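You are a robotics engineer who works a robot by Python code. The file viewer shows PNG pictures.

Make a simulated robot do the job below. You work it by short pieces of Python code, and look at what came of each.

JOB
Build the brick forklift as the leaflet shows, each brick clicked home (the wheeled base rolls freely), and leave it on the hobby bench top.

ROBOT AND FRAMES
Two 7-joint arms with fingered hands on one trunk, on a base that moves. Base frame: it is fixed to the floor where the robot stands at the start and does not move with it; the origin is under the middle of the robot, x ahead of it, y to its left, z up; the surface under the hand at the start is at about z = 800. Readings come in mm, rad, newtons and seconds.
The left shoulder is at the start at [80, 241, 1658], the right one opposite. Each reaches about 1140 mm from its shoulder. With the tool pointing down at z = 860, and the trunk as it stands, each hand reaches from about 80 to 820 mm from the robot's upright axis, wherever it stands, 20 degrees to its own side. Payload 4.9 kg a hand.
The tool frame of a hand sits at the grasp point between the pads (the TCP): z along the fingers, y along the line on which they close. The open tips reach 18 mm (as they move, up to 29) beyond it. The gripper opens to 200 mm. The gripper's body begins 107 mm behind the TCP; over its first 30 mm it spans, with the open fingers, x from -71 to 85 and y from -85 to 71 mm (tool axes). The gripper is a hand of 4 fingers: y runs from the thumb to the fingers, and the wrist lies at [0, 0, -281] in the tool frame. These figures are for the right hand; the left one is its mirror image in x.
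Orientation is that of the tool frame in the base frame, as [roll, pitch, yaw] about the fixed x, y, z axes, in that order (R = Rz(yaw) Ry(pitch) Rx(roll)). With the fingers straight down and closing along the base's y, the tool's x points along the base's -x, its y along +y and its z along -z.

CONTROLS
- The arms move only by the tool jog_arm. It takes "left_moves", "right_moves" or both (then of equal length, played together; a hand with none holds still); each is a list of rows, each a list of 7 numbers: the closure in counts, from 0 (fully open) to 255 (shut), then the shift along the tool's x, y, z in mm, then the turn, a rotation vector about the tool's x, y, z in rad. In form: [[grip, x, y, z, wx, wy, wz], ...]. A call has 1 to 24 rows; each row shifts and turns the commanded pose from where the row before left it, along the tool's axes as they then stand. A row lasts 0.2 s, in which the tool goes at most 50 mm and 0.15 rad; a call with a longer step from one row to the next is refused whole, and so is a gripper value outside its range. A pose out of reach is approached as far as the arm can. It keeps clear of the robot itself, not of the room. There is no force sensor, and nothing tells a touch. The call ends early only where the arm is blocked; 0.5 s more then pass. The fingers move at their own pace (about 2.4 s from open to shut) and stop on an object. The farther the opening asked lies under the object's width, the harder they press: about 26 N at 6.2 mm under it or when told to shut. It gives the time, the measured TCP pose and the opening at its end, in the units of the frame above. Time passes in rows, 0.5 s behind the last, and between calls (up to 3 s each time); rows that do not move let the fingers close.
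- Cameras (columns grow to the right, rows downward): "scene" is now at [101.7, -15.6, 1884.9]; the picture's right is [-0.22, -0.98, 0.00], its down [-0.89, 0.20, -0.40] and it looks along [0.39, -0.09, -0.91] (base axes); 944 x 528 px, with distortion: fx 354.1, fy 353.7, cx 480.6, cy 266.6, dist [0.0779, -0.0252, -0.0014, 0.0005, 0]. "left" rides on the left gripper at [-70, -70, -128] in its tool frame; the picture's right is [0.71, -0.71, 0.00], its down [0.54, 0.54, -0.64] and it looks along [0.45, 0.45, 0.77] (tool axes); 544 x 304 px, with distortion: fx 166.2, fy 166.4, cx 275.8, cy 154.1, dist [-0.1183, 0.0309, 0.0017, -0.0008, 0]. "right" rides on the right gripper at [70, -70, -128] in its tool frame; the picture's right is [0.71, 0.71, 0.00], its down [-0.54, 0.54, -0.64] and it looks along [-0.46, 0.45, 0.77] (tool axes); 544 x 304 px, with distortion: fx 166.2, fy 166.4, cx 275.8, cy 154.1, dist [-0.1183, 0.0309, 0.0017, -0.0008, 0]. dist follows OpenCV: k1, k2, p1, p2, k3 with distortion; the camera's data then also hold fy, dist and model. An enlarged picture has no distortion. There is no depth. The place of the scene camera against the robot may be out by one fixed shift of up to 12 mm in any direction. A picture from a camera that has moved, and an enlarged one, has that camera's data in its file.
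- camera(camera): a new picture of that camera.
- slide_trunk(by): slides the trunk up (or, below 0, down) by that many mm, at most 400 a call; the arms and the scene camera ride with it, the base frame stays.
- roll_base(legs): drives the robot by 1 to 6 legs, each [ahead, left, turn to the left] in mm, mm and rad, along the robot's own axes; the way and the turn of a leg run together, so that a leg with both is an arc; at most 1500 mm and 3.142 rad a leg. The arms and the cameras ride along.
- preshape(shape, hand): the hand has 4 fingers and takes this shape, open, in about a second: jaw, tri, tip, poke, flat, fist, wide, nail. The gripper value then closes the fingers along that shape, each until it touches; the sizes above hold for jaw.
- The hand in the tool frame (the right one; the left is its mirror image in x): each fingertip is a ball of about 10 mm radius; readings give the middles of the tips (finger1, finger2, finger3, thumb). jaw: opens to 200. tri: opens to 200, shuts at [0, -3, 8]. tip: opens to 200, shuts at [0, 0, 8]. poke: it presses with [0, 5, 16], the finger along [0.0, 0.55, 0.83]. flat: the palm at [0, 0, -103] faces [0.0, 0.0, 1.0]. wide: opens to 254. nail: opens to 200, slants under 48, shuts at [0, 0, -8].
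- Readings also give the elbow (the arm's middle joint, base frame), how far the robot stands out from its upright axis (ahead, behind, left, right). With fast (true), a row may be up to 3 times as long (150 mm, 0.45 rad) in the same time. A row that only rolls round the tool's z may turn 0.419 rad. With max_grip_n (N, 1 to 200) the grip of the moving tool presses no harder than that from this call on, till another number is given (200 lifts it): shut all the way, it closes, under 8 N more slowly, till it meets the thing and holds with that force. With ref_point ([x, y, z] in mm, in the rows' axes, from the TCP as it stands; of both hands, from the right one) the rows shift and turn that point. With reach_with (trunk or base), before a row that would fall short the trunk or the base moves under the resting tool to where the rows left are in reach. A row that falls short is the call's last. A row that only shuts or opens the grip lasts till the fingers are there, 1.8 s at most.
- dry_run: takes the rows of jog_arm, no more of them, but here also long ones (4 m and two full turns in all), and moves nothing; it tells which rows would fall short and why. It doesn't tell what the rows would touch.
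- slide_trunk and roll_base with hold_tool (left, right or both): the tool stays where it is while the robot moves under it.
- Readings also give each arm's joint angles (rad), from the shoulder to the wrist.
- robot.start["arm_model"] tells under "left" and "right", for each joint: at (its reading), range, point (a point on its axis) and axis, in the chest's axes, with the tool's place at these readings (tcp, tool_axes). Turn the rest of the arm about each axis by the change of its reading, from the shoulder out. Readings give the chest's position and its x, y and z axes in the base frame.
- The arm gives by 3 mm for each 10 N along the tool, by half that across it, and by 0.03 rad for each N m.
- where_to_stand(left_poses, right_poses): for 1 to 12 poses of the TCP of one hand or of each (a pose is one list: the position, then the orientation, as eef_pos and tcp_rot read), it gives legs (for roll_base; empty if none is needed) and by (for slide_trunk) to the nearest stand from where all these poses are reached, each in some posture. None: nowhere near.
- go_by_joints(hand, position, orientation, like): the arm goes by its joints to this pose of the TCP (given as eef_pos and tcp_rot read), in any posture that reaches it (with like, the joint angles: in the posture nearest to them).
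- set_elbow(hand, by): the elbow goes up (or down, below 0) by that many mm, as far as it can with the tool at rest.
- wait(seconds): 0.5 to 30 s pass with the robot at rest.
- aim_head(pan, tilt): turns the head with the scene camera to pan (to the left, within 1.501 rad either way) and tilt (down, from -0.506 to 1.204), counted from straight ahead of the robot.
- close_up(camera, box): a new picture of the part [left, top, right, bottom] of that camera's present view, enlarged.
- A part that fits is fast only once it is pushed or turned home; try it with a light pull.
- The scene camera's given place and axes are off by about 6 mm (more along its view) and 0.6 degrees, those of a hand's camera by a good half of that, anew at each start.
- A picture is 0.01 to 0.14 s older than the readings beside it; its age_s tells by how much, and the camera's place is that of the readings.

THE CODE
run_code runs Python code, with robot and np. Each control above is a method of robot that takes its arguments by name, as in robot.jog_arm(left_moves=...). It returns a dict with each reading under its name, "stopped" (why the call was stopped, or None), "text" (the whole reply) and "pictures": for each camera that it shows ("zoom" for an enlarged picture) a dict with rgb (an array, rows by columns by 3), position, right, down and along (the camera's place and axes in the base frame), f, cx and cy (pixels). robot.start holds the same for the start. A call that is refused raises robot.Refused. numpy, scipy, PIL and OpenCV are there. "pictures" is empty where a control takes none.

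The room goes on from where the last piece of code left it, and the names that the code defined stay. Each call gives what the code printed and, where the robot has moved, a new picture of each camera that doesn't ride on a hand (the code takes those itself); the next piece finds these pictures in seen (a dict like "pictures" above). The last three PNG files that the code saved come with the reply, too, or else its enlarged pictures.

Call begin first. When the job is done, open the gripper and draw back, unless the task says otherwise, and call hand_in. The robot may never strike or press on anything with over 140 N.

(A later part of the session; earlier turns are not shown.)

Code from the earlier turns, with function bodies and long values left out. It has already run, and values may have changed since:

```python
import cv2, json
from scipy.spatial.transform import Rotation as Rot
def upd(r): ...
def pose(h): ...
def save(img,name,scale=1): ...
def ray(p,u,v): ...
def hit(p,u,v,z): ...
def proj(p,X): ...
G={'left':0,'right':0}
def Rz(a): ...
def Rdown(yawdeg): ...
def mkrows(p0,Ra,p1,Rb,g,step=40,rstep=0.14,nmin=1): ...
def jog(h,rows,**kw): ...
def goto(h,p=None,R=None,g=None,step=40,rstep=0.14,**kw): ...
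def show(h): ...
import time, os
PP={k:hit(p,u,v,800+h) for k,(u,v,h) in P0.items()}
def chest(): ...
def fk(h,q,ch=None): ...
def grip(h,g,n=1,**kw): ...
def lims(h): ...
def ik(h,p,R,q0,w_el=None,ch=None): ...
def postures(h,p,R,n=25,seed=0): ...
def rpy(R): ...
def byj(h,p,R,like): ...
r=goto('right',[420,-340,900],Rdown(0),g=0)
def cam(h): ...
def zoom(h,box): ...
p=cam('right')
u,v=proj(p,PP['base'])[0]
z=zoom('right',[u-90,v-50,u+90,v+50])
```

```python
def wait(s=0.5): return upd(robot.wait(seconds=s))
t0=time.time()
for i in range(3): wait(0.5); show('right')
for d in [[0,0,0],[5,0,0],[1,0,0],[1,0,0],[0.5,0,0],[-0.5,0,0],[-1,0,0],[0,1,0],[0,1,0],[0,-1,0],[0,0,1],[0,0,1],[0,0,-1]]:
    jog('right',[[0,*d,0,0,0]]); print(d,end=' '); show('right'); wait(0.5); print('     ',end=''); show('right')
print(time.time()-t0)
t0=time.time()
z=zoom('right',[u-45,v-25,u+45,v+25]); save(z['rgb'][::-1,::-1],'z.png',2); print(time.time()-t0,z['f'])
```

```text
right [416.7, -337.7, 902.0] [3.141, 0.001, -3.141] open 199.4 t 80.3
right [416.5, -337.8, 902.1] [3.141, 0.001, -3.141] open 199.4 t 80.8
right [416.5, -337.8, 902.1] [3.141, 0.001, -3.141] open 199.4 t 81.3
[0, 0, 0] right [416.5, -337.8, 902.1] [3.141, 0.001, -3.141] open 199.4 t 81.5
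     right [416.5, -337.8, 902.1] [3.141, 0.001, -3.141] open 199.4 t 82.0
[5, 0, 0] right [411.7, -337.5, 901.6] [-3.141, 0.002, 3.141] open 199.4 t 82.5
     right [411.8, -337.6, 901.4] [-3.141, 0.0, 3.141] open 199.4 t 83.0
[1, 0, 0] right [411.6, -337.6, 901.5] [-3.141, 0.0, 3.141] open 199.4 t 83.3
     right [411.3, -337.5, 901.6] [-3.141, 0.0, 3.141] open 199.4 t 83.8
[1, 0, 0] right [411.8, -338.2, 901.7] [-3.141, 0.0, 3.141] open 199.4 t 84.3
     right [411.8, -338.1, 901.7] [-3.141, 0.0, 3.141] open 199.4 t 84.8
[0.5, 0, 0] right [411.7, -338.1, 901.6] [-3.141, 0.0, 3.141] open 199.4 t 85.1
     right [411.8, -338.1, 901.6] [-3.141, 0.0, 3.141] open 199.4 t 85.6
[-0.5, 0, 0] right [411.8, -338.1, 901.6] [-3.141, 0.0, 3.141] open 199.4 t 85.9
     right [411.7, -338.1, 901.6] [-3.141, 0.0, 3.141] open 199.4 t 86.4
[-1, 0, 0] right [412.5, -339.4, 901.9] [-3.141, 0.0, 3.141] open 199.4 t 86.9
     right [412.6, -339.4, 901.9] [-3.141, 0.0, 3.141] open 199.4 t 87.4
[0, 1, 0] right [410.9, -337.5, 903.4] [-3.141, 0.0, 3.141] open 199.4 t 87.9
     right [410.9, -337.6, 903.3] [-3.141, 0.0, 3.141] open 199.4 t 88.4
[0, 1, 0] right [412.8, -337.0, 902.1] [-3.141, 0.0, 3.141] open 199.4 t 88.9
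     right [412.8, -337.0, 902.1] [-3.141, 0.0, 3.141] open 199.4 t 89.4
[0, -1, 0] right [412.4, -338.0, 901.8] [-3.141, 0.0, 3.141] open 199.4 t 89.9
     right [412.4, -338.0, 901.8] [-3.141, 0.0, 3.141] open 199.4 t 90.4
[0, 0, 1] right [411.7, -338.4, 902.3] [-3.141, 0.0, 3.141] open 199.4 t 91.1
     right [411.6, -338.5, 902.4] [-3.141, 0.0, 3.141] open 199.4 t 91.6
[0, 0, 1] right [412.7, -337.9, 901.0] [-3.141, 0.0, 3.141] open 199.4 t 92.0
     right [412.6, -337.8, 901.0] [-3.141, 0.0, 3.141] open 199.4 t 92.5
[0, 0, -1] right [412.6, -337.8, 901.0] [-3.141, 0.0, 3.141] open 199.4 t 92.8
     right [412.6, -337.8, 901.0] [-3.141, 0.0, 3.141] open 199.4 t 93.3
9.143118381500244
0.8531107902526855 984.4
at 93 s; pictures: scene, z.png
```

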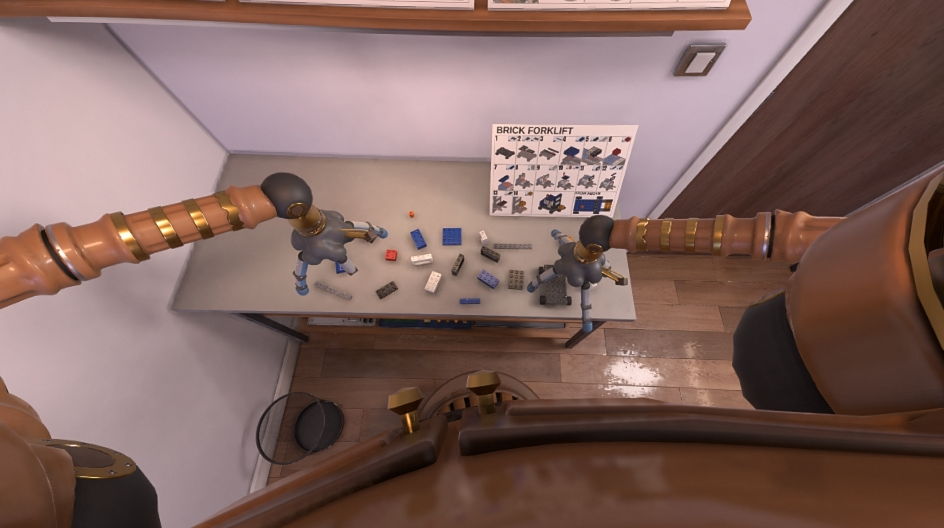

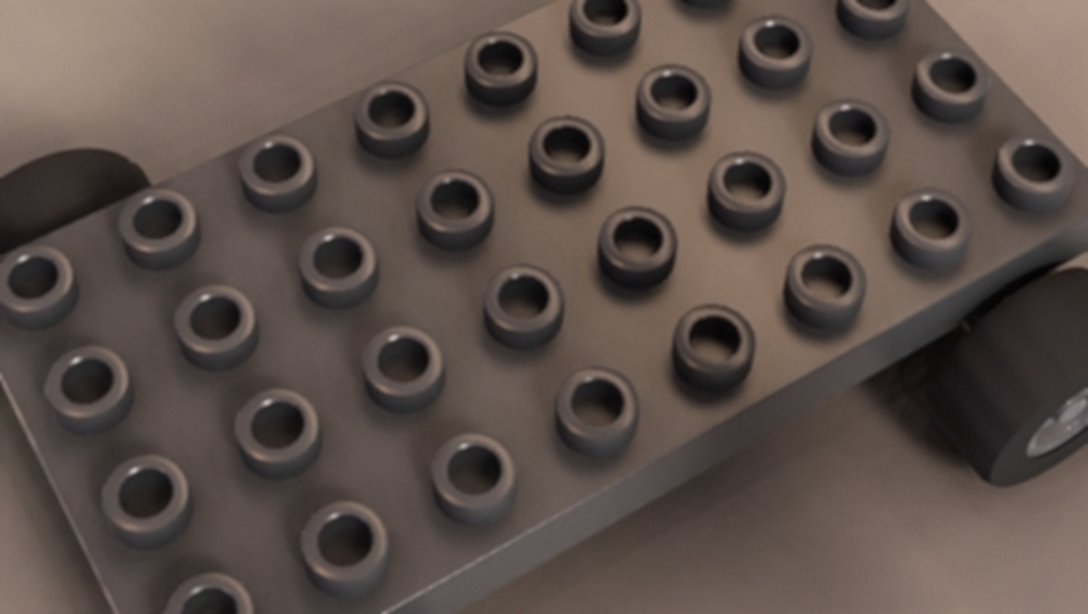

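```python
src=r'''
from scipy import ndimage as ndi
from scipy.optimize import minimize, least_squares
D=dict(P=16.0,rs=4.7,rh=2.8,hs=4.4,gap=0.1,hp=6.4)
def T4(R=np.eye(3),t=(0,0,0)):
    T=np.eye(4); T[:3,:3]=R; T[:3,3]=t; return T
def Tz(x,y,z,yawdeg): return T4(Rz(np.radians(yawdeg)),(x,y,z))
def inv(T): return T4(T[:3,:3].T,-T[:3,:3].T@T[:3,3])
def app(T,X): return np.asarray(X,float)@T[:3,:3].T+T[:3,3]
def yawof(T): return np.degrees(np.arctan2(T[1,0],T[0,0]))
def desc(T):
    return '[%.2f %.2f %.2f] yaw %.2f tilt(%.2f %.2f)'%(*T[:3,3],yawof(T),np.degrees(T[0,2]),np.degrees(T[1,2]))
SPEC={'base':(8,4,0,'base'),'black34':(3,4,1,'box'),'black24':(4,2,1,'box'),'greyL':(8,1,1,'box'),'greyR':(8,1,1,'box'),
 'blue1':(2,4,3,'box'),'blue2':(2,4,3,'box'),'whiteB':(2,4,3,'box'),'blackB':(2,4,3,'box'),'red':(2,2,3,'box'),'slope':(2,4,3,'slope'),
 'wwinA':(2,1,6,'box'),'wwinB':(2,1,6,'box'),'wwin4':(1,4,6,'box'),'roof':(4,4,1,'box'),'orange':(1,1,3,'round'),
 'bwin1':(1,4,6,'box'),'bwin2':(1,4,6,'box'),'blue14':(1,4,1,'box'),'brown':(2,4,1,'box'),'yellow':(2,2,3,'box')}
def geom(name):
    nx,ny,nh,kind=SPEC[name]; P=D['P']; h=nh*D['hp']; a=nx*P/2-D['gap']; b=ny*P/2-D['gap']
    studs=[((i-(nx-1)/2)*P,(j-(ny-1)/2)*P) for i in range(nx) for j in range(ny) if not(kind=='slope' and i==0)]
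    segs=[];planes=None;cyl=[]
    z0=0
    if kind=='base': z0=-D.get('hb',12.8)
    if kind in('box','base'):
        c=[(-a,-b),(a,-b),(a,b),(-a,b)]
        for k in range(4):
            p,q=c[k],c[(k+1)%4]
            segs.append(((*p,h),(*q,h)))
            if kind!='base': segs.append(((*p,0),(*q,0))); segs.append(((*p,0),(*p,h)))
    if kind=='slope':
        lip=D.get('lip',3.2); xs=D.get('xs',0.0)
        pr=[(-a,0),(a,0),(a,h),(xs,h),(-a,lip)]
        for k in range(5):
            p,q=pr[k],pr[(k+1)%5]
            for s in(-b,b): segs.append(((p[0],s,p[1]),(q[0],s,q[1])))
            segs.append(((p[0],-b,p[1]),(p[0],b,p[1])))
    if kind!='round':
        planes=[(1,0,0,a),(-1,0,0,a),(0,1,0,b),(0,-1,0,b),(0,0,1,h),(0,0,-1,-z0)]
        if kind=='slope':
            n=np.array([-(h-lip),0,a+xs]); n=n/np.linalg.norm(n); planes.append((*n,n[0]*xs+n[2]*h))
    else: cyl.append((0,0,D.get('rr',a),0,h))
    for s in studs: cyl.append((*s,D['rs'],h,h+D['hs']))
    return dict(segs=np.array(segs,float).reshape(-1,2,3),planes=None if planes is None else np.array(planes,float),cyl=np.array(cyl,float),studs=np.array(studs),h=h,a=a,b=b)
def occl(name,T,X,C,eps=0.25):
    g=geom(name); Ti=inv(T); x=app(Ti,X); c=app(Ti,C); d=c-x; d/=np.linalg.norm(d,axis=1)[:,None]
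    o=np.zeros(len(x),bool)
    if g['planes'] is not None:
        n=g['planes'][:,:3]; k=g['planes'][:,3]-eps
        num=k[None]-x@n.T; den=d@n.T; den=np.where(np.abs(den)<1e-9,1e-9,den); t=num/den
        t0=np.max(np.where(den<0,t,-1e9),1); t1=np.min(np.where(den>0,t,1e9),1)
        o|=(t1>np.maximum(t0,0))
    cy=g['cyl']; ex=x[:,None,:2]-cy[None,:,:2]; A=(d[:,:2]**2).sum(1)[:,None]+1e-12; B=(ex*d[:,None,:2]).sum(2); Cc=(ex**2).sum(2)-(cy[:,2]-eps)[None]**2
    disc=B*B-A*Cc; sq=np.sqrt(np.maximum(disc,0)); ta=(-B-sq)/A; tb=(-B+sq)/A
    dz=np.where(np.abs(d[:,2:3])<1e-9,1e-9,d[:,2:3]); za=(cy[None,:,3]-x[:,2:3])/dz; zb=(cy[None,:,4]-eps-x[:,2:3])/dz
    lo=np.maximum(np.maximum(ta,np.minimum(za,zb)),0); hi=np.minimum(tb,np.maximum(za,zb))
    o|=((disc>0)&(hi>lo)).any(1)
    return o
def samples(name,T,C,ds=1.3):
    """points, tangents (part frame) and kind"""
    g=geom(name); c=app(inv(T),C); X=[];Tn=[];K=[]
    for p,q in g['segs']:
        L=np.linalg.norm(q-p); n=max(1,int((L-1.5)/ds)); s=(0.75+(np.arange(n)+.5)/n*(L-1.5))/L
        X.append(p+s[:,None]*(q-p)); Tn.append(np.tile((q-p)/L,(n,1))); K.append(np.zeros(n))
    def arc(cx,cy,r,z,a0,a1,k):
        n=max(3,int(r*(a1-a0)/ds)); a=a0+(np.arange(n)+.5)/n*(a1-a0)
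        X.append(np.stack([cx+r*np.cos(a),cy+r*np.sin(a),np.full(n,z)],1)); Tn.append(np.stack([-np.sin(a),np.cos(a),0*a],1)); K.append(np.full(n,k))
    for cx,cy,r,z0,z1 in g['cyl']:
        a=np.arctan2(c[1]-cy,c[0]-cx); st=r<6
        arc(cx,cy,r-(D.get('fil',0.15) if st else 0),z1-(D.get('fil',0.15) if st else 0),a+np.pi/2,a+3*np.pi/2,1)
        arc(cx,cy,r,z0,a-np.pi/2,a+np.pi/2,2)
        if st: arc(cx,cy,D['rh'],z1-D.get('dzh',0.15),a,a+2*np.pi,3)
        else: arc(cx,cy,r,z1,a-np.pi/2,a+np.pi/2,1)
        n=max(1,int((z1-z0-1)/ds))
        for s in(1,-1):
            zz=z0+(np.arange(n)+.5)/n*(z1-z0-0.6)
            X.append(np.stack([np.full(n,cx+r*np.cos(a+s*np.pi/2)),np.full(n,cy+r*np.sin(a+s*np.pi/2)),zz],1)); Tn.append(np.tile([0,0,1.],(n,1))); K.append(np.full(n,4))
    return np.concatenate(X),np.concatenate(Tn),np.concatenate(K)
CORR={'left':np.eye(4),'right':np.eye(4),'scene':np.eye(4)}
def camT(p):
    R=np.stack([p['right'],p['down'],p['along']],1); u,_,vt=np.linalg.svd(R)
    return T4(u@vt,p['position'])@CORR[p['cam']]
def pj(p,X,Tc=None):
    c=app(inv(camT(p) if Tc is None else Tc),X); return np.stack([p['f']*c[:,0]/c[:,2]+p['cx']-0.5*D.get('half',0),p['f']*c[:,1]/c[:,2]+p['cy']-0.5*D.get('half',0)],1)
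def unpj(p,u,v,z):
    Tc=camT(p); d=Tc[:3,:3]@np.array([(u-p['cx'])/p['f'],(v-p['cy'])/p['f'],1]); return Tc[:3,3]+d*(z-Tc[2,3])/d[2]
def grads(p,sig):
    key=('g',sig)
    if key not in p:
        im=np.log(p['rgb'].astype(np.float32)+25)
        im=cv2.GaussianBlur(im,(0,0),sig)
        gx=cv2.Sobel(im,cv2.CV_32F,1,0,ksize=3)/8*sig; gy=cv2.Sobel(im,cv2.CV_32F,0,1,ksize=3)/8*sig
        p[key]=np.stack([(gx*gx).mean(2),(gx*gy).mean(2),(gy*gy).mean(2)],2)
    return p[key]
def bil(J,uv):
    sh=uv.shape[:-1]; m=uv.reshape(-1,2).astype(np.float32); n=len(m); W=1024; pad=(-n)%W
    m=np.concatenate([m,np.zeros((pad,2),np.float32)]).reshape(-1,W,2)
    return cv2.remap(J,m[...,0],m[...,1],cv2.INTER_LINEAR,borderValue=0).reshape(-1,J.shape[2])[:n].reshape(*sh,J.shape[2])
def resp(J,uv,n):
    j=bil(J,uv); nx,ny=n[...,0],n[...,1]
    a=j[...,0]*nx*nx+2*j[...,1]*nx*ny+j[...,2]*ny*ny; b=j[...,0]+j[...,2]-a
    return np.sqrt(np.maximum(a,0)),np.sqrt(np.maximum(b,0))
def capocc(X,C,caps):
    o=np.zeros(len(X),bool); d=C-X; L=np.linalg.norm(d,axis=1); d=d/L[:,None]
    for c,r in caps:
        t=((c-X)*d).sum(1); o|=(t>0)&(np.linalg.norm(X+d*t[:,None]-c,axis=1)<r)
    return o
def vispts(group,T,p,others=(),ds=1.3,kinds=None):
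    """group: list of (name,Tlocal); T: pose of the group"""
    C=camT(p)[:3,3]; Xs=[];Ts=[];Ks=[]
    for nm,Tl in group:
        X,Tn,K=samples(nm,T@Tl,C,ds); Xs.append(app(Tl,X)); Ts.append(Tn@Tl[:3,:3].T); Ks.append(K)
    X=np.concatenate(Xs);Tn=np.concatenate(Ts);K=np.concatenate(Ks)
    W=app(T,X); uv=pj(p,W); H,Wd=p['rgb'].shape[:2]
    ok=(uv[:,0]>3)&(uv[:,0]<Wd-4)&(uv[:,1]>3)&(uv[:,1]<H-4)
    if kinds is not None: ok&=np.isin(K,kinds)
    X,Tn,K,W=X[ok],Tn[ok],K[ok],W[ok]
    if len(X)==0: return X,Tn,K
    o=capocc(W,C,p.get('caps',[]))
    for nm,Tw in [(nm,T@Tl) for nm,Tl in group]+list(others): o|=occl(nm,Tw,W,C)
    return X[~o],Tn[~o],K[~o]
def pn(p,T,X,Tn,Tc=None):
    W=app(T,X); uv=pj(p,W,Tc); t=pj(p,W+0.1*Tn@T[:3,:3].T,Tc)-uv; t/=np.linalg.norm(t,axis=1)[:,None]+1e-12
    return uv,np.stack([-t[:,1],t[:,0]],1)
def ppm(p,T): return p['f']/app(inv(camT(p)),T[:3,3])[2]
def asg(g): return [(g,np.eye(4))] if isinstance(g,str) else g
def aslist(p): return p if isinstance(p,list) else [p]
def coarse(group,T,pics,rng=8,yr=8,others=(),st=1.0,yst=2.0,ds=2.5,smm=0.55):
    group=asg(group); pics=aslist(pics)
    xs=np.arange(-rng,rng+.01,st); dxy=np.array([(x,y,0) for x in xs for y in xs]); best=[]
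    pre=[]
    for yw in np.arange(-yr,yr+.01,yst):
        Ty=T.copy(); Ty[:3,:3]=Rz(np.radians(yw))@T[:3,:3]
        sc=np.zeros(len(dxy)); N=0
        for p in pics:
            X,Tn,K=vispts(group,Ty,p,others,ds)
            if len(X)<5: continue
            if len(X)>700: ii=np.random.default_rng(0).choice(len(X),700,replace=False); X,Tn=X[ii],Tn[ii]
            sig=max(1.0,round(smm*ppm(p,T)*2)/2); J=grads(p,sig); uv,n=pn(p,Ty,X,Tn); W=app(Ty,X)
            U=pj(p,(W[None]+dxy[:,None]).reshape(-1,3)).reshape(len(dxy),-1,2)
            a,b=resp(J,U,n[None]); sc+=((a-b)/(a+b+0.03)).sum(1); N+=len(X)
        i=np.argmax(sc); Tb=Ty.copy(); Tb[:3,3]+=dxy[i]; best.append((sc[i]/max(N,1),Tb))
    best.sort(key=lambda t:-t[0]); return best[0][1],best[0][0]
def match(p,T,X,Tn,rmm,smm=0.22):
    k=ppm(p,T); sig=max(0.8,round(smm*k*5)/5); J=grads(p,sig); uv,n=pn(p,T,X,Tn)
    R=max(2.0,rmm*k); s=np.arange(-R-0.5,R+0.51,0.5)
    a,b=resp(J,uv[:,None]+s[None,:,None]*n[:,None],n[:,None])
    pk=(a[:,1:-1]>=a[:,:-2])&(a[:,1:-1]>=a[:,2:])&(a[:,1:-1]>1.5*b[:,1:-1])&(a[:,1:-1]>0.008)
    val=np.where(pk,a[:,1:-1]*np.exp(-0.5*(s[1:-1]/(0.6*R))**2)[None],0); i=val.argmax(1)+1; ar=np.arange(len(X)); ok=val.max(1)>0
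    y0,y1,y2=a[ar,i-1],a[ar,i],a[ar,i+1]; off=s[i]+0.25*(y0-y2)/np.minimum(y0-2*y1+y2,-1e-9)
    w=np.where(ok,y1/(y1+0.025),0)
    return uv+np.where(ok,off,0)[:,None]*n,n,w
def dT(T,x):
    T2=T.copy(); T2[:3,:3]=Rot.from_rotvec(np.array(x[3:])/30).as_matrix()@T[:3,:3]; T2[:3,3]+=x[:3]; return T2
def refine(group,T,pics,dof=(0,1,5),others=(),rs=(1.5,1.0,0.8,0.6,0.6),kinds=None,prior=None,ds=1.3):
    group=asg(group); pics=aslist(pics); dof=list(dof); info={}; Tinit=T.copy()
    for it,rmm in enumerate(rs):
        M=[]
        for p in pics:
            X,Tn,K=vispts(group,T,p,others,ds,kinds)
            if len(X)<3: continue
            q,n,w=match(p,T,X,Tn,rmm); M.append((p,X,q,n,w,ppm(p,T),K,camT(p)))
        if not M: return T,dict(n=0,inl=0,rms=9,M=[])
        def res(T2): return np.concatenate([((pj(p,app(T2,X),Tc)-q)*n).sum(1)/k for p,X,q,n,w,k,K,Tc in M])
        w0=np.concatenate([m[4] for m in M])
        for _ in range(3):
            r=res(T); Jm=[]
            for d in dof:
                x=np.zeros(6); x[d]=0.01; Jm.append((res(dT(T,x))-r)/0.01)
            Jm=np.array(Jm).T; w=w0/(1+(r/(0.35*rmm))**2)
            H=Jm.T@(Jm*w[:,None])+1e-3*np.eye(len(dof)); x=np.zeros(6); x[dof]=-np.linalg.solve(H,Jm.T@(w*r)); T=dT(T,x)
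    r=res(T); inl=(np.abs(r)<0.3)&(w0>0)
    info=dict(n=len(r),inl=round(float(inl.mean()),2),rms=round(float(np.sqrt((w*r*r).sum()/max(w.sum(),1e-9))),3),M=M,r=r)
    return T,info
def inf(i): return 'n%d inl %.2f rms %.2f'%(i['n'],i['inl'],i['rms'])
def overlay(p,items,scale=2,gam=0.75,flip=None):
    """items: list of (group,T,colour)"""
    im=(255*(p['rgb']/255.)**gam).astype(np.uint8); im=cv2.resize(im,None,fx=scale,fy=scale,interpolation=cv2.INTER_CUBIC)
    for k,(g,T,col) in enumerate(items):
        oth=[(nm,T2@Tl) for j,(g2,T2,_) in enumerate(items) if j!=k for nm,Tl in asg(g2)]
        X,Tn,K=vispts(asg(g),T,p,oth,1.3)
        if len(X)==0: continue
        for u,v in (pj(p,app(T,X))+0.5)*scale-0.5: cv2.circle(im,(int(round(u*16)),int(round(v*16))),12,col,-1,cv2.LINE_AA,4)
    if flip is None: flip=p['cam']!='scene'
    return im[::-1,::-1] if flip else im
RAW={'left':(166.2,275.8,154.1,(-0.1183,0.0309,0.0017,-0.0008,0),544,304),'right':(166.2,275.8,154.1,(-0.1183,0.0309,0.0017,-0.0008,0),544,304),'scene':(354.1,480.6,266.6,(0.0779,-0.0252,-0.0014,0.0005,0),944,528)}
MOUNT={}
def toolT(h):
    p,R=pose(h); return T4(R,p)
def rawuv(c,Tc,X):
    f,cx,cy,d,W,H=RAW[c]; x=app(inv(Tc),np.atleast_2d(X))
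    return cv2.projectPoints(x,np.zeros(3),np.zeros(3),np.array([[f,0,cx],[0,f,cy],[0,0,1]]),np.array(d,float))[0][:,0]
def shot(c,X,wmm=110):
    """enlarged picture of camera c around the world point X, about wmm wide"""
    if c=='scene': Tc=camT(dict(robot.camera(camera='scene')['pictures']['scene'],cam='scene'))
    else: Tc=toolT(c)@MOUNT[c]@CORR[c]
    f,cx,cy,d,W,H=RAW[c]; u,v=rawuv(c,Tc,X)[0]; dist=np.linalg.norm(np.array(X)-Tc[:3,3])
    w=max(W/6.5,wmm*f/dist); hh=w*H/W
    u=np.clip(u,w/2,W-w/2); v=np.clip(v,hh/2,H-hh/2)
    p=dict(zoom(c,[u-w/2,v-hh/2,u+w/2,v+hh/2]),cam=c)
    if c!='scene': p['tool']=toolT(c)
    return p
'''
open('vis.py','w').write(src); exec(src)
for h in ['left','right']:
    p=dict(cam(h),cam=h); MOUNT[h]=inv(toolT(h))@camT(p); print(MOUNT[h])
p=shot('right',PP['base'],170)
# corner studs clicked from the earlier picture serve as start
T=Tz(436,-325,835,-12)
t0=time.time(); T,sc=coarse('base',T,p,rng=12,yr=8); print(desc(T),sc,time.time()-t0)
T,i=refine('base',T,p,dof=(0,1,2,3,4,5),rs=(2.5,2,1.5,1,1,.7,.6)); print(desc(T),inf(i),time.time()-t0)
save(overlay(p,[('base',T,(0,255,0))]),'z.png')
```

```text
[[   0.71    0.54    0.45  -68.21]
 [  -0.71    0.54    0.46  -71.13]
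 [   0.     -0.64    0.76 -130.37]
 [   0.      0.      0.      1.  ]]
[[   0.71   -0.54   -0.45   68.86]
 [   0.71    0.54    0.45  -70.12]
 [  -0.     -0.64    0.77 -128.26]
 [   0.      0.      0.      1.  ]]
[436.00 -320.00 835.00] yaw -14.00 tilt(0.00 0.00) 0.2900024479332306 1.3445534706115723
[438.41 -318.38 831.10] yaw -13.92 tilt(0.28 0.74) n1492 inl 0.43 rms 0.23 1.5512328147888184
at 93 s; pictures: z.png
```

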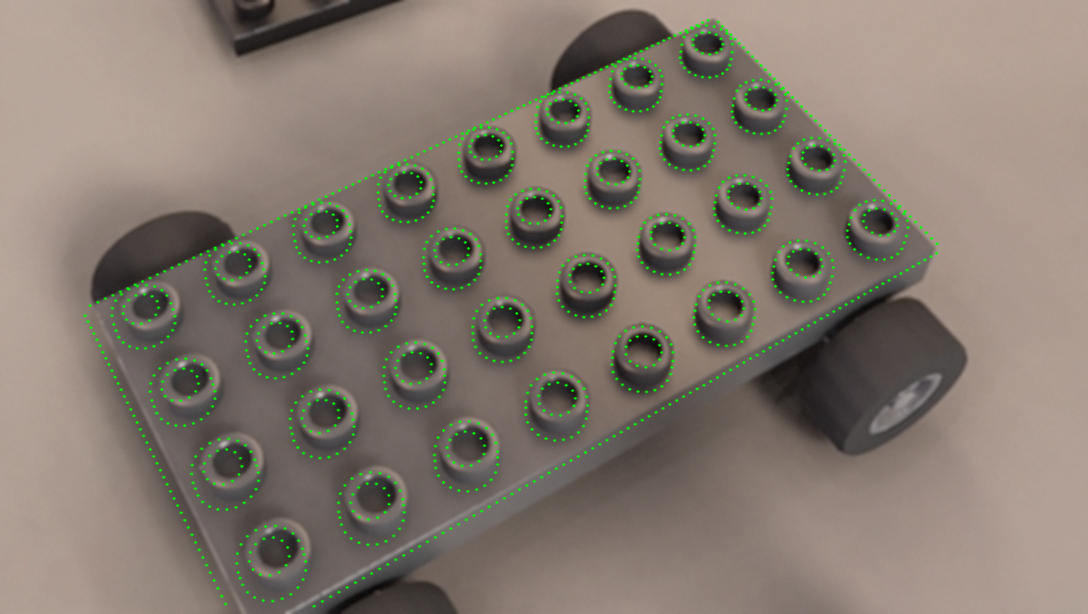

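```python
def click(p,u,v,scale=2):  # coordinates in the flipped, scaled picture -> raw pixel
    H,W=p['rgb'].shape[:2]; return np.array([W-1-((u+.5)/scale-.5),H-1-((v+.5)/scale-.5)])
def pnp(p,obj,uv):
    K=np.array([[p['f'],0,p['cx']],[0,p['f'],p['cy']],[0,0,1]])
    ok,rv,tv=cv2.solvePnP(np.array(obj,float),np.array(uv,float),K,None,flags=cv2.SOLVEPNP_IPPE if len(obj)>=4 else 0)
    return camT(p)@T4(cv2.Rodrigues(rv)[0],tv[:,0])
uv=[click(p,*x) for x in [(277,548),(151,303),(709,43),(877,219)]]
T=pnp(p,[(-56,-24,4),(-56,24,4),(56,24,4),(56,-24,4)],uv); print(desc(T))
pics=[shot('right',app(T,[x,0,0]),90) for x in (-35,35)]
def fitdims(group,T,pics,keys,n=6,rmm=0.7,dof=6):
    for it in range(n):
        T,i=refine(group,T,pics,dof=range(6) if dof==6 else dof,rs=(rmm,))
        for k in keys:
            best=[]
            for dv in np.arange(-0.3,0.31,0.05):
                v0=D[k]; D[k]=v0+dv; sc=0;N=0
                for q in pics:
                    X,Tn,K=vispts(asg(group),T,q,(),1.0); uv,nn=pn(q,T,X,Tn); a,b=resp(grads(q,1.2),uv,nn); sc+=((a-b)/(a+b+0.03)).sum(); N+=len(X)
                D[k]=v0; best.append((sc/N,dv))
            s,dv=max(best); D[k]=round(D[k]+dv,3)
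        print(desc(T),inf(i),D,round(s,3))
    return T
D.update(rs=4.3,rh=2.6,hs=3.8)
T=fitdims('base',T,pics,['rs','rh','hs','gap'],n=5)
save(np.vstack([overlay(q,[('base',T,(0,255,0))]) for q in pics]),'z.png')
```

```text
[440.84 -316.74 836.05] yaw 138.53 tilt(-4.04 -27.96)
[440.83 -316.76 836.05] yaw 138.35 tilt(-4.07 -27.89) n133 inl 0.07 rms 0.35 {'P': 16.0, 'rs': np.float64(4.6), 'rh': np.float64(2.9), 'hs': np.float64(4.05), 'gap': np.float64(-0.05), 'hp': 6.4} 0.017
[440.81 -316.79 836.02] yaw 138.25 tilt(-4.05 -27.82) n133 inl 0.09 rms 0.28 {'P': 16.0, 'rs': np.float64(4.9), 'rh': np.float64(3.2), 'hs': np.float64(4.35), 'gap': np.float64(0.05), 'hp': 6.4} 0.015
[441.15 -316.97 835.98] yaw 138.09 tilt(-3.92 -27.69) n135 inl 0.10 rms 0.29 {'P': 16.0, 'rs': np.float64(4.95), 'rh': np.float64(3.5), 'hs': np.float64(4.65), 'gap': np.float64(0.25), 'hp': 6.4} 0.024
[441.19 -317.01 835.97] yaw 137.83 tilt(-3.88 -27.67) n135 inl 0.10 rms 0.26 {'P': 16.0, 'rs': np.float64(4.85), 'rh': np.float64(3.8), 'hs': np.float64(4.95), 'gap': np.float64(0.25), 'hp': 6.4} 0.027
[441.76 -314.03 836.74] yaw 138.24 tilt(0.44 -23.18) n140 inl 0.10 rms 0.27 {'P': 16.0, 'rs': np.float64(5.05), 'rh': np.float64(4.1), 'hs': np.float64(5.0), 'gap': np.float64(0.55), 'hp': 6.4} 0.028
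at 93 s; pictures: z.png
```

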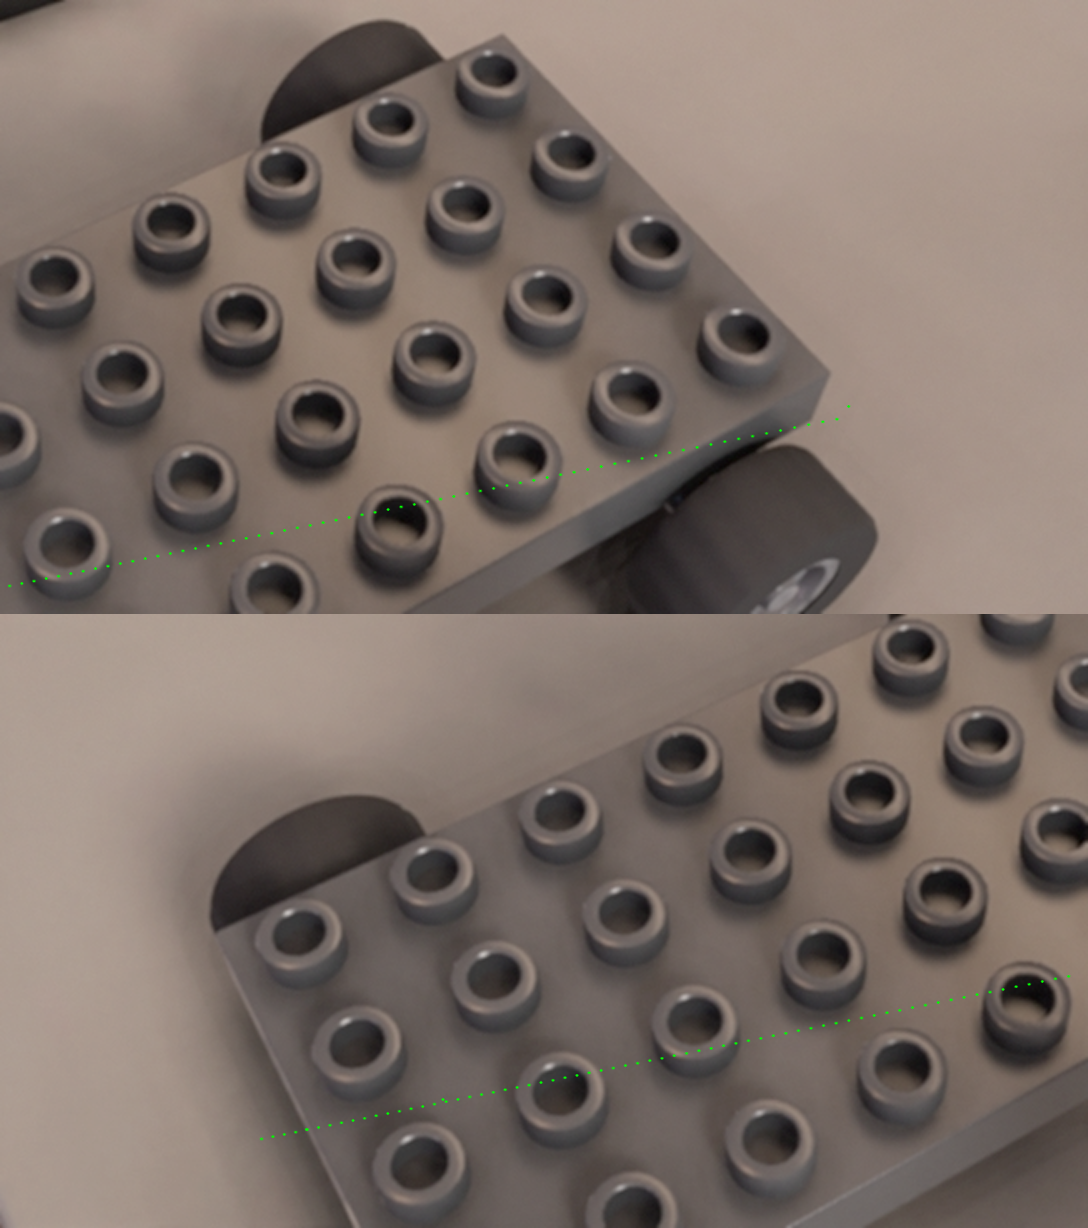

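```python
def pnp(p,obj,uv,T0,dof=range(6)):
    dof=list(dof)
    def mk(x):
        y=np.zeros(6); y[dof]=x; return dT(T0,y)
    s=least_squares(lambda x:(pj(p,app(mk(x),obj))-np.array(uv)).ravel(),np.zeros(len(dof))); return mk(s.x)
T=pnp(p,[(-56,-24,4),(-56,24,4),(56,24,4),(56,-24,4)],uv,Tz(438,-318,831,-14)); print(desc(T))
D.update(rs=4.3,rh=2.6,hs=4.0,gap=0.1)
T=fitdims('base',T,pics,['rs','rh','hs','gap'],n=5)
save(np.vstack([overlay(q,[('base',T,(0,255,0))]) for q in pics]),'z.png')
```

```text
[440.83 -316.86 828.18] yaw -14.12 tilt(-0.13 0.37)
[440.64 -317.03 828.43] yaw -13.95 tilt(0.42 0.67) n1817 inl 0.49 rms 0.25 {'P': 16.0, 'rs': np.float64(4.6), 'rh': np.float64(2.9), 'hs': np.float64(3.95), 'gap': np.float64(0.35), 'hp': 6.4} 0.525
[440.63 -316.93 828.32] yaw -13.98 tilt(0.24 0.28) n1941 inl 0.83 rms 0.15 {'P': 16.0, 'rs': np.float64(4.85), 'rh': np.float64(3.05), 'hs': np.float64(3.95), 'gap': np.float64(0.45), 'hp': 6.4} 0.558
[440.69 -316.87 828.24] yaw -14.02 tilt(0.05 0.08) n1980 inl 0.85 rms 0.15 {'P': 16.0, 'rs': np.float64(4.85), 'rh': np.float64(3.05), 'hs': np.float64(3.95), 'gap': np.float64(0.45), 'hp': 6.4} 0.56
[440.70 -316.86 828.23] yaw -14.02 tilt(0.04 0.05) n1979 inl 0.86 rms 0.14 {'P': 16.0, 'rs': np.float64(4.85), 'rh': np.float64(3.05), 'hs': np.float64(3.95), 'gap': np.float64(0.45), 'hp': 6.4} 0.56
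[440.70 -316.86 828.23] yaw -14.02 tilt(0.04 0.04) n1979 inl 0.86 rms 0.14 {'P': 16.0, 'rs': np.float64(4.85), 'rh': np.float64(3.05), 'hs': np.float64(3.95), 'gap': np.float64(0.5), 'hp': 6.4} 0.56
at 93 s; pictures: z.png
```

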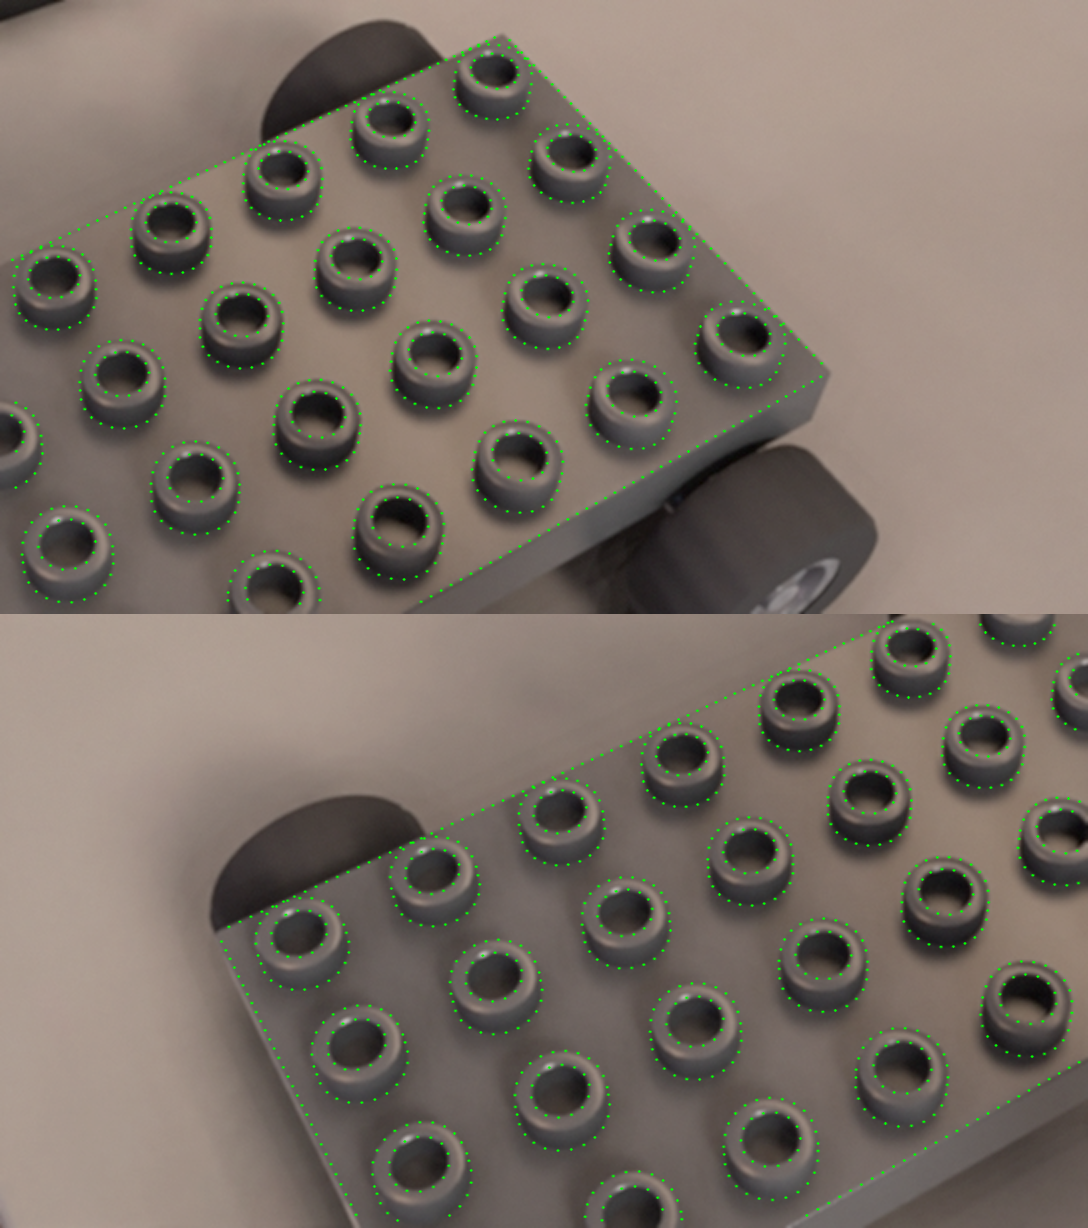

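```python
def grads(p,sig):
    key=('g2',sig)
    if key not in p:
        im0=p['rgb'].astype(np.float32)
        im=cv2.GaussianBlur(im0,(0,0),sig); m=cv2.GaussianBlur(im0.mean(2),(0,0),7)[...,None]+25
        gx=cv2.Sobel(im,cv2.CV_32F,1,0,ksize=3)/8*sig/m; gy=cv2.Sobel(im,cv2.CV_32F,0,1,ksize=3)/8*sig/m
        p[key]=np.stack([(gx*gx).mean(2),(gx*gy).mean(2),(gy*gy).mean(2)],2)
    return p[key]
T=fitdims('base',T,pics,['rs','rh','hs','gap'],n=2)
D.update(rs=4.8,rh=3.05,hs=4.0,gap=0.25)
TB=T.copy()
for h in MOUNT:
    s=1 if h=='right' else -1
    MOUNT[h][:3,3]=[70*s,-70,-128]
def Rt(yaw,tx=0,ty=0): return Rdown(yaw)@Rot.from_rotvec(np.radians([tx,ty,0])).as_matrix()
def fitany(name,T,p,rng=6,others=(),dof=range(6)):
    T,sc=coarse(name,T,p,rng=rng,yr=2,others=others)
    T,i=refine(name,T,p,dof=dof,others=others,rs=(1.5,1.2,1,.8,.6,.6,.5,.5)); return T,i
CAL={'left':[],'right':[]}
def calview(h,pos,R,name,T):
    r=goto(h,pos,R); r=wait(0.7)
    p=shot(h,T[:3,3],150); T2,i=fitany(name,T,p)
    CAL[h].append(dict(p=p,Tc=inv(camT(p))@T2,tool=toolT(h),cam=T4(camT(p)[:3,:3],camT(p)[:3,3])@inv(CORR[h]),q=r[h+'_joint angles'],name=name,inl=i['inl']))
    print(np.array(pos),np.array(r[h+'_eef_pos'])-pos,np.degrees(Rot.from_matrix(pose(h)[1]@R.T).as_rotvec()),desc(T2),inf(i),(inv(toolT(h))@camT(p))[:3,3],r[h+'_joint angles'][6])
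    return T2
c=TB[:3,3]
for dx,dy,z,yw,tx,ty in [(-10,-10,880,0,0,0),(-30,-30,930,0,0,0),(10,-20,880,0,0,0),(0,-20,885,45,0,0),(20,-20,885,90,0,0),(20,0,900,90,10,0),(20,10,885,135,0,0),(0,0,900,60,0,10),(0,0,885,-45,0,0),(-20,20,885,-90,0,0),(-10,10,900,-90,-10,0),(-10,10,900,-45,0,-10),(-10,-10,880,0,0,0)]:
    calview('right',np.array([c[0]+dx,c[1]+dy,z]),Rt(yw,tx,ty),'base',TB)
```

```text
[440.69 -316.88 828.27] yaw -14.00 tilt(0.05 0.02) n1979 inl 0.86 rms 0.13 {'P': 16.0, 'rs': np.float64(4.85), 'rh': np.float64(3.05), 'hs': np.float64(3.95), 'gap': np.float64(0.45), 'hp': 6.4} 0.555
[440.72 -316.85 828.21] yaw -14.00 tilt(0.06 0.06) n1979 inl 0.86 rms 0.13 {'P': 16.0, 'rs': np.float64(4.85), 'rh': np.float64(3.05), 'hs': np.float64(3.95), 'gap': np.float64(0.45), 'hp': 6.4} 0.555
[ 430.72 -326.85  880.  ] [-0.22 -1.65 -0.7 ] [-0.03  0.   -0.03] [441.59 -316.06 827.46] yaw -14.06 tilt(0.07 0.11) n1472 inl 0.82 rms 0.13 [  68.26  -68.22 -128.56] -0.578
[ 410.72 -346.85  930.  ] [-2.72 -0.15  0.5 ] [-0.03  0.   -0.03] [441.57 -316.00 826.68] yaw -14.11 tilt(-0.28 -0.01) n1456 inl 0.85 rms 0.12 [  68.26  -69.62 -127.46] -0.562
[ 450.72 -336.85  880.  ] [ 1.78  3.35 -1.  ] [-0.03  0.   -0.03] [441.39 -315.36 827.37] yaw -14.03 tilt(0.01 0.03) n1452 inl 0.83 rms 0.12 [  68.06  -69.52 -129.26] -0.613
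[ 440.72 -336.85  885.  ] [ 1.68 -1.55  0.4 ] [ 0.19  0.1  -0.1 ] [437.95 -310.43 827.20] yaw -14.02 tilt(-0.14 -0.17) n1566 inl 0.86 rms 0.13 [  70.1   -70.73 -129.03] -1.311
[ 460.72 -336.85  885.  ] [-1.02  0.35  0.4 ] [ 0.   -0.03  0.16] [446.13 -313.09 827.82] yaw -13.92 tilt(0.10 0.07) n1312 inl 0.78 rms 0.12 [  70.    -70.38 -128.66] -2.11
[ 460.72 -316.85  900.  ] [ 0.08 -1.45 -1.7 ] [-0.11  0.05  0.16] [447.25 -313.57 828.15] yaw -13.97 tilt(-0.00 0.11) n1192 inl 0.82 rms 0.12 [  69.71  -71.05 -130.14] -1.965
[ 460.72 -306.85  885.  ] [-0.22  0.05  1.3 ] [ 0.31 -0.15 -0.32] [440.67 -314.91 826.12] yaw -14.18 tilt(0.05 -0.17) n1192 inl 0.83 rms 0.12 [  69.27  -73.16 -128.13] -2.639
[ 440.72 -316.85  900.  ] [-0.52  1.75  0.7 ] [-0.13  0.18  0.12] [434.66 -310.05 825.07] yaw -13.93 tilt(-0.00 0.10) n1445 inl 0.86 rms 0.13 [  69.54  -71.87 -128.02] -1.632
[ 440.72 -316.85  885.  ] [-0.92  0.95  0.1 ] [-0.15  0.06  0.1 ] [439.01 -322.66 827.38] yaw -14.05 tilt(0.01 0.10) n1118 inl 0.86 rms 0.12 [  67.95  -69.44 -128.39] -0.185
[ 420.72 -296.85  885.  ] [ 1.18 -1.05  0.9 ] [ 0.06 -0.15  0.18] [437.55 -311.72 827.76] yaw -13.92 tilt(0.10 0.03) n1266 inl 0.62 rms 0.13 [  68.75  -68.65 -128.91] 0.688
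[ 430.72 -306.85  900.  ] [ 1.18  0.65 -0.7 ] [ 0.17  0.11 -0.39] [437.63 -312.39 827.74] yaw -13.88 tilt(-0.03 0.04) n1265 inl 0.62 rms 0.13 [  67.83  -69.71 -129.19] 0.827
[ 430.72 -306.85  900.  ] [ 0.58 -0.15  0.3 ] [ 0.33 -0.04  0.15] [440.66 -323.23 828.90] yaw -14.12 tilt(-0.15 -0.02) n1181 inl 0.87 rms 0.12 [  69.53  -69.04 -127.4 ] 0.398
[ 430.72 -326.85  880.  ] [-3.62 -1.75 -1.  ] [-0.49  0.   -0.21] [440.92 -317.77 826.73] yaw -14.02 tilt(0.08 0.15) n1475 inl 0.82 rms 0.13 [  68.35  -70.75 -128.1 ] -0.456
at 123 s; pictures: scene, 136_zoom.png, 139_zoom.png, 142_zoom.png
```

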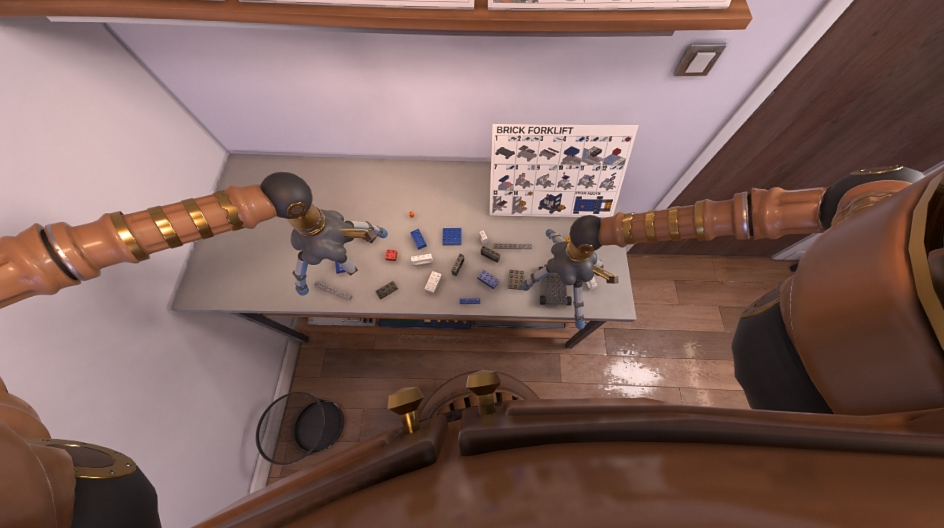

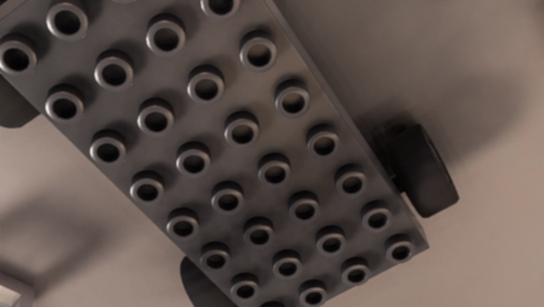

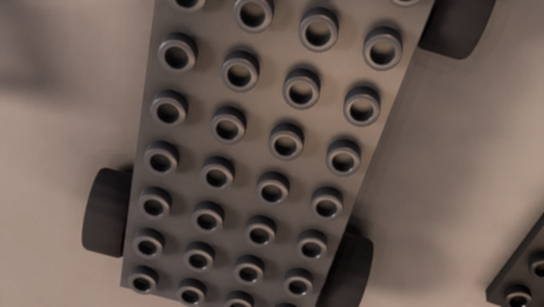

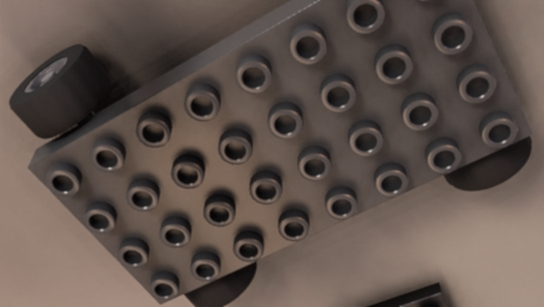

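```python
def blank(): save(np.zeros((8,8,3)),'z.png')
def handeye(h,key,T0,verbose=True,fixs=None):
    V=CAL[h]; offs=[np.zeros(3) for v in V]
    def parts(x):
        X=T4(Rot.from_rotvec(x[3:6]/100).as_matrix(),x[:3]); s=1+x[6]/100 if fixs is None else fixs
        Tw=Tz(x[7],x[8],x[9],x[10]); return X,s,Tw
    def res(x):
        X,s,Tw=parts(x); out=[]
        for v,o in zip(V,offs):
            Tc=v['Tc']@T4(t=o); Tc[:3,3]*=s
            A=(v['cam'] if key=='cam' else v['tool']@MOUNT[h])@X@Tc
            out.append(np.r_[A[:3,3]-Tw[:3,3],Rot.from_matrix(A[:3,:3]@Tw[:3,:3].T).as_rotvec()*250])
        return np.array(out)
    x=np.r_[np.zeros(7),T0[:3,3],yawof(T0)]
    for k,o in OFF[h].items(): offs[k]=np.array(o,float)*16
    s=least_squares(lambda x:np.r_[res(x).ravel(),x[:7]*0.05],x,loss='soft_l1')
    if verbose: print(key,s.x); print(res(s.x).std(0))
    return parts(s.x),res(s.x)
OFF={'right':{4:(-1,0,0),5:(-1,0,0),6:(-1,0,0),9:(0,-1,0),10:(0,-1,0)},'left':{}}
for key in ['cam','tool']:
    (X,s,Tw),rr=handeye('right',key,TB); print(rr)
blank()
```

```text
cam [   5.14   -2.76   -6.73    0.      0.11   -0.03   -0.78  432.32 -317.79  832.15  -13.96]
[0.36 0.77 0.56 0.41 0.46 0.37]
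[[ 0.3   0.35  0.1  -0.36  0.44 -0.21]
 [ 0.05  0.29 -0.3   0.16 -1.1  -0.42]
 [ 0.27  0.96  0.05 -0.03  0.15 -0.04]
 [ 0.29 -0.1  -0.11  0.75 -0.43 -0.03]
 [-0.17 -0.58  0.54 -0.43  0.56  0.4 ]
 [ 0.19 -0.91  1.14 -0.66  0.1   0.17]
 [ 0.31  1.39 -1.15  0.59  0.22 -0.71]
 [-0.44  0.11 -0.61 -0.48  0.19  0.36]
 [-0.51  0.53  0.05 -0.26  0.07 -0.13]
 [-0.03 -0.34  0.46 -0.02  0.32  0.43]
 [-0.51 -1.09  0.28 -0.1  -0.26  0.61]
 [ 0.62  0.49  0.08  0.24 -0.61 -0.42]
 [-0.39 -1.31 -0.6  -0.52  0.48 -0.03]]
tool [   4.02   -1.54   -9.62   -0.06    0.37   -0.44    0.31  431.13 -317.69  832.43  -13.64]
[0.67 0.77 0.48 0.5  0.41 0.29]
[[ 0.34 -1.71  0.29 -0.48  0.33 -0.08]
 [-0.43  0.06  0.21  0.08 -0.56 -0.1 ]
 [ 0.09 -0.07 -0.51 -0.36 -0.18 -0.23]
 [ 1.54  0.95 -0.37  0.91 -0.35 -0.43]
 [ 0.27  0.09  0.73 -0.29  0.84  0.36]
 [ 0.18 -0.67 -0.45 -0.66  0.38 -0.04]
 [-0.95 -1.23 -0.49  0.72  0.5  -0.41]
 [-0.23  0.93 -0.31 -0.62 -0.03  0.26]
 [-1.18  0.78  0.28 -0.27  0.3  -0.23]
 [-0.36  0.28  0.05  0.3   0.51  0.45]
 [ 0.19  0.1  -0.41 -0.3  -0.44  0.28]
 [ 0.74  0.29  1.06  0.57 -0.22  0.37]
 [-0.05 -0.61  0.2  -0.28  0.25 -0.17]]
at 123 s; pictures: z.png
```

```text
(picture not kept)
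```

```python
(Xc,s,Twc),rr=handeye('right','cam',TB,fixs=1.0); (Xt,s,Twt),rr=handeye('right','tool',TB,fixs=1.0)
CORR['right']=Xc.copy(); 
TB=Twc.copy(); print(desc(TB))
goto('right',[420,-330,1000],Rdown(0))
r=upd(robot.roll_base(legs=[[0,0,-0.243]])); print(r['stopped'],r['robot x, y, heading'])
r=upd(robot.slide_trunk(by=-50,hold_tool='both'))
r=upd(robot.aim_head(pan=0.0,tilt=1.1))
goto('right',[420,-330,960],Rdown(0)); 
goto('right',[420,-330,890],Rdown(0)); wait()
p=shot('right',TB[:3,3],170); T2,i=fitany('base',TB,p); print(desc(T2),inf(i))
save(overlay(p,[('base',T2,(0,255,0))],scale=1),'z.png')
```

```text
cam [   5.15   -2.8    -8.2     0.      0.12   -0.04   -0.    432.22 -317.81  831.74  -13.95]
[0.36 0.77 0.57 0.41 0.46 0.37]
tool [   4.     -1.49   -9.07   -0.06    0.37   -0.44   -0.    431.17 -317.69  832.63  -13.64]
[0.67 0.77 0.49 0.5  0.41 0.29]
[432.22 -317.81 831.74] yaw -13.95 tilt(0.00 -0.00)
None [-2.0, 3.0, -0.236]
[433.47 -317.66 832.30] yaw -13.98 tilt(0.09 0.02) n1518 inl 0.77 rms 0.14
at 131 s; pictures: scene, z.png
```

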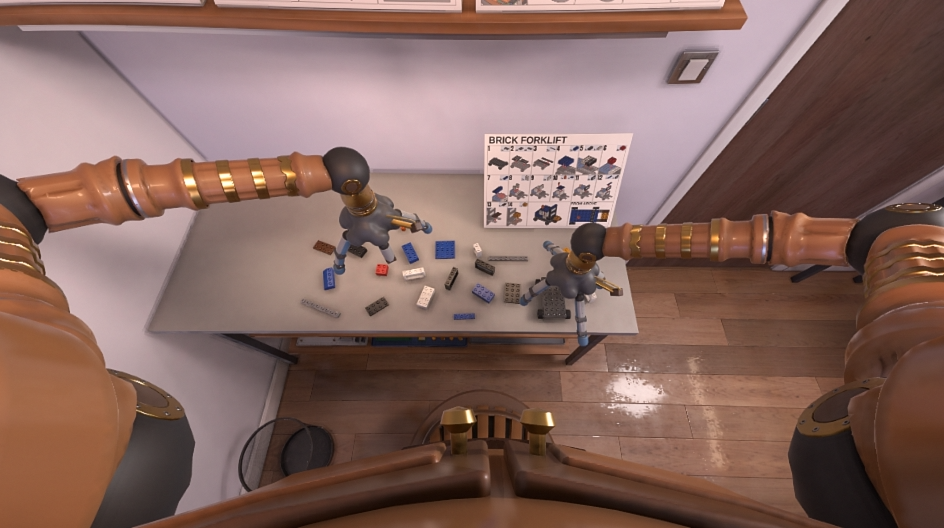

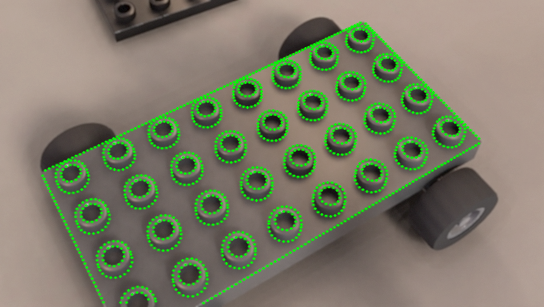

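```python
goto('right',[420,-330,980],Rdown(0)); goto('right',[300,-640,980],Rdown(-20))
upd(robot.preshape(shape='tip',hand='left')); G['left']=0
def fitz(name,T,p,rng=10,zs=(-6,-3,0,3,6),others=(),dof=range(6),yr=0):
    best=[]
    for dz in zs:
        T1=T.copy(); T1[2,3]+=dz; best.append(coarse(name,T1,p,rng=rng,yr=yr,others=others)[::-1])
    best.sort(key=lambda t:-t[0])
    return refine(name,best[0][1],p,dof=dof,others=others,rs=(1.5,1.2,1,.8,.6,.6,.5,.5))
fitany=lambda name,T,p: fitz(name,T,p)
r=goto('left',[450,-300,980],Rdown(-120)); print(r['left_joint angles'],r['left_elbow'])
c=TB[:3,3]
T2=calview('left',np.array([c[0],c[1],900]),Rt(-120),'base',TB)
save(overlay(CAL['left'][-1]['p'],[('base',T2,(0,255,0))],scale=1),'z.png')
```

```text
[0.026, 1.157, -1.864, 1.522, 1.152, -1.283, 1.337] [522.6, 89.6, 1393.4]
[ 432.22 -317.81  900.  ] [ 1.78 -0.09 -0.3 ] [-0.3  -0.06  0.05] [430.86 -314.50 833.31] yaw -13.36 tilt(-0.11 -0.13) n1175 inl 0.88 rms 0.10 [ -69.24  -71.31 -129.68] 1.304
at 141 s; pictures: scene, z.png
```

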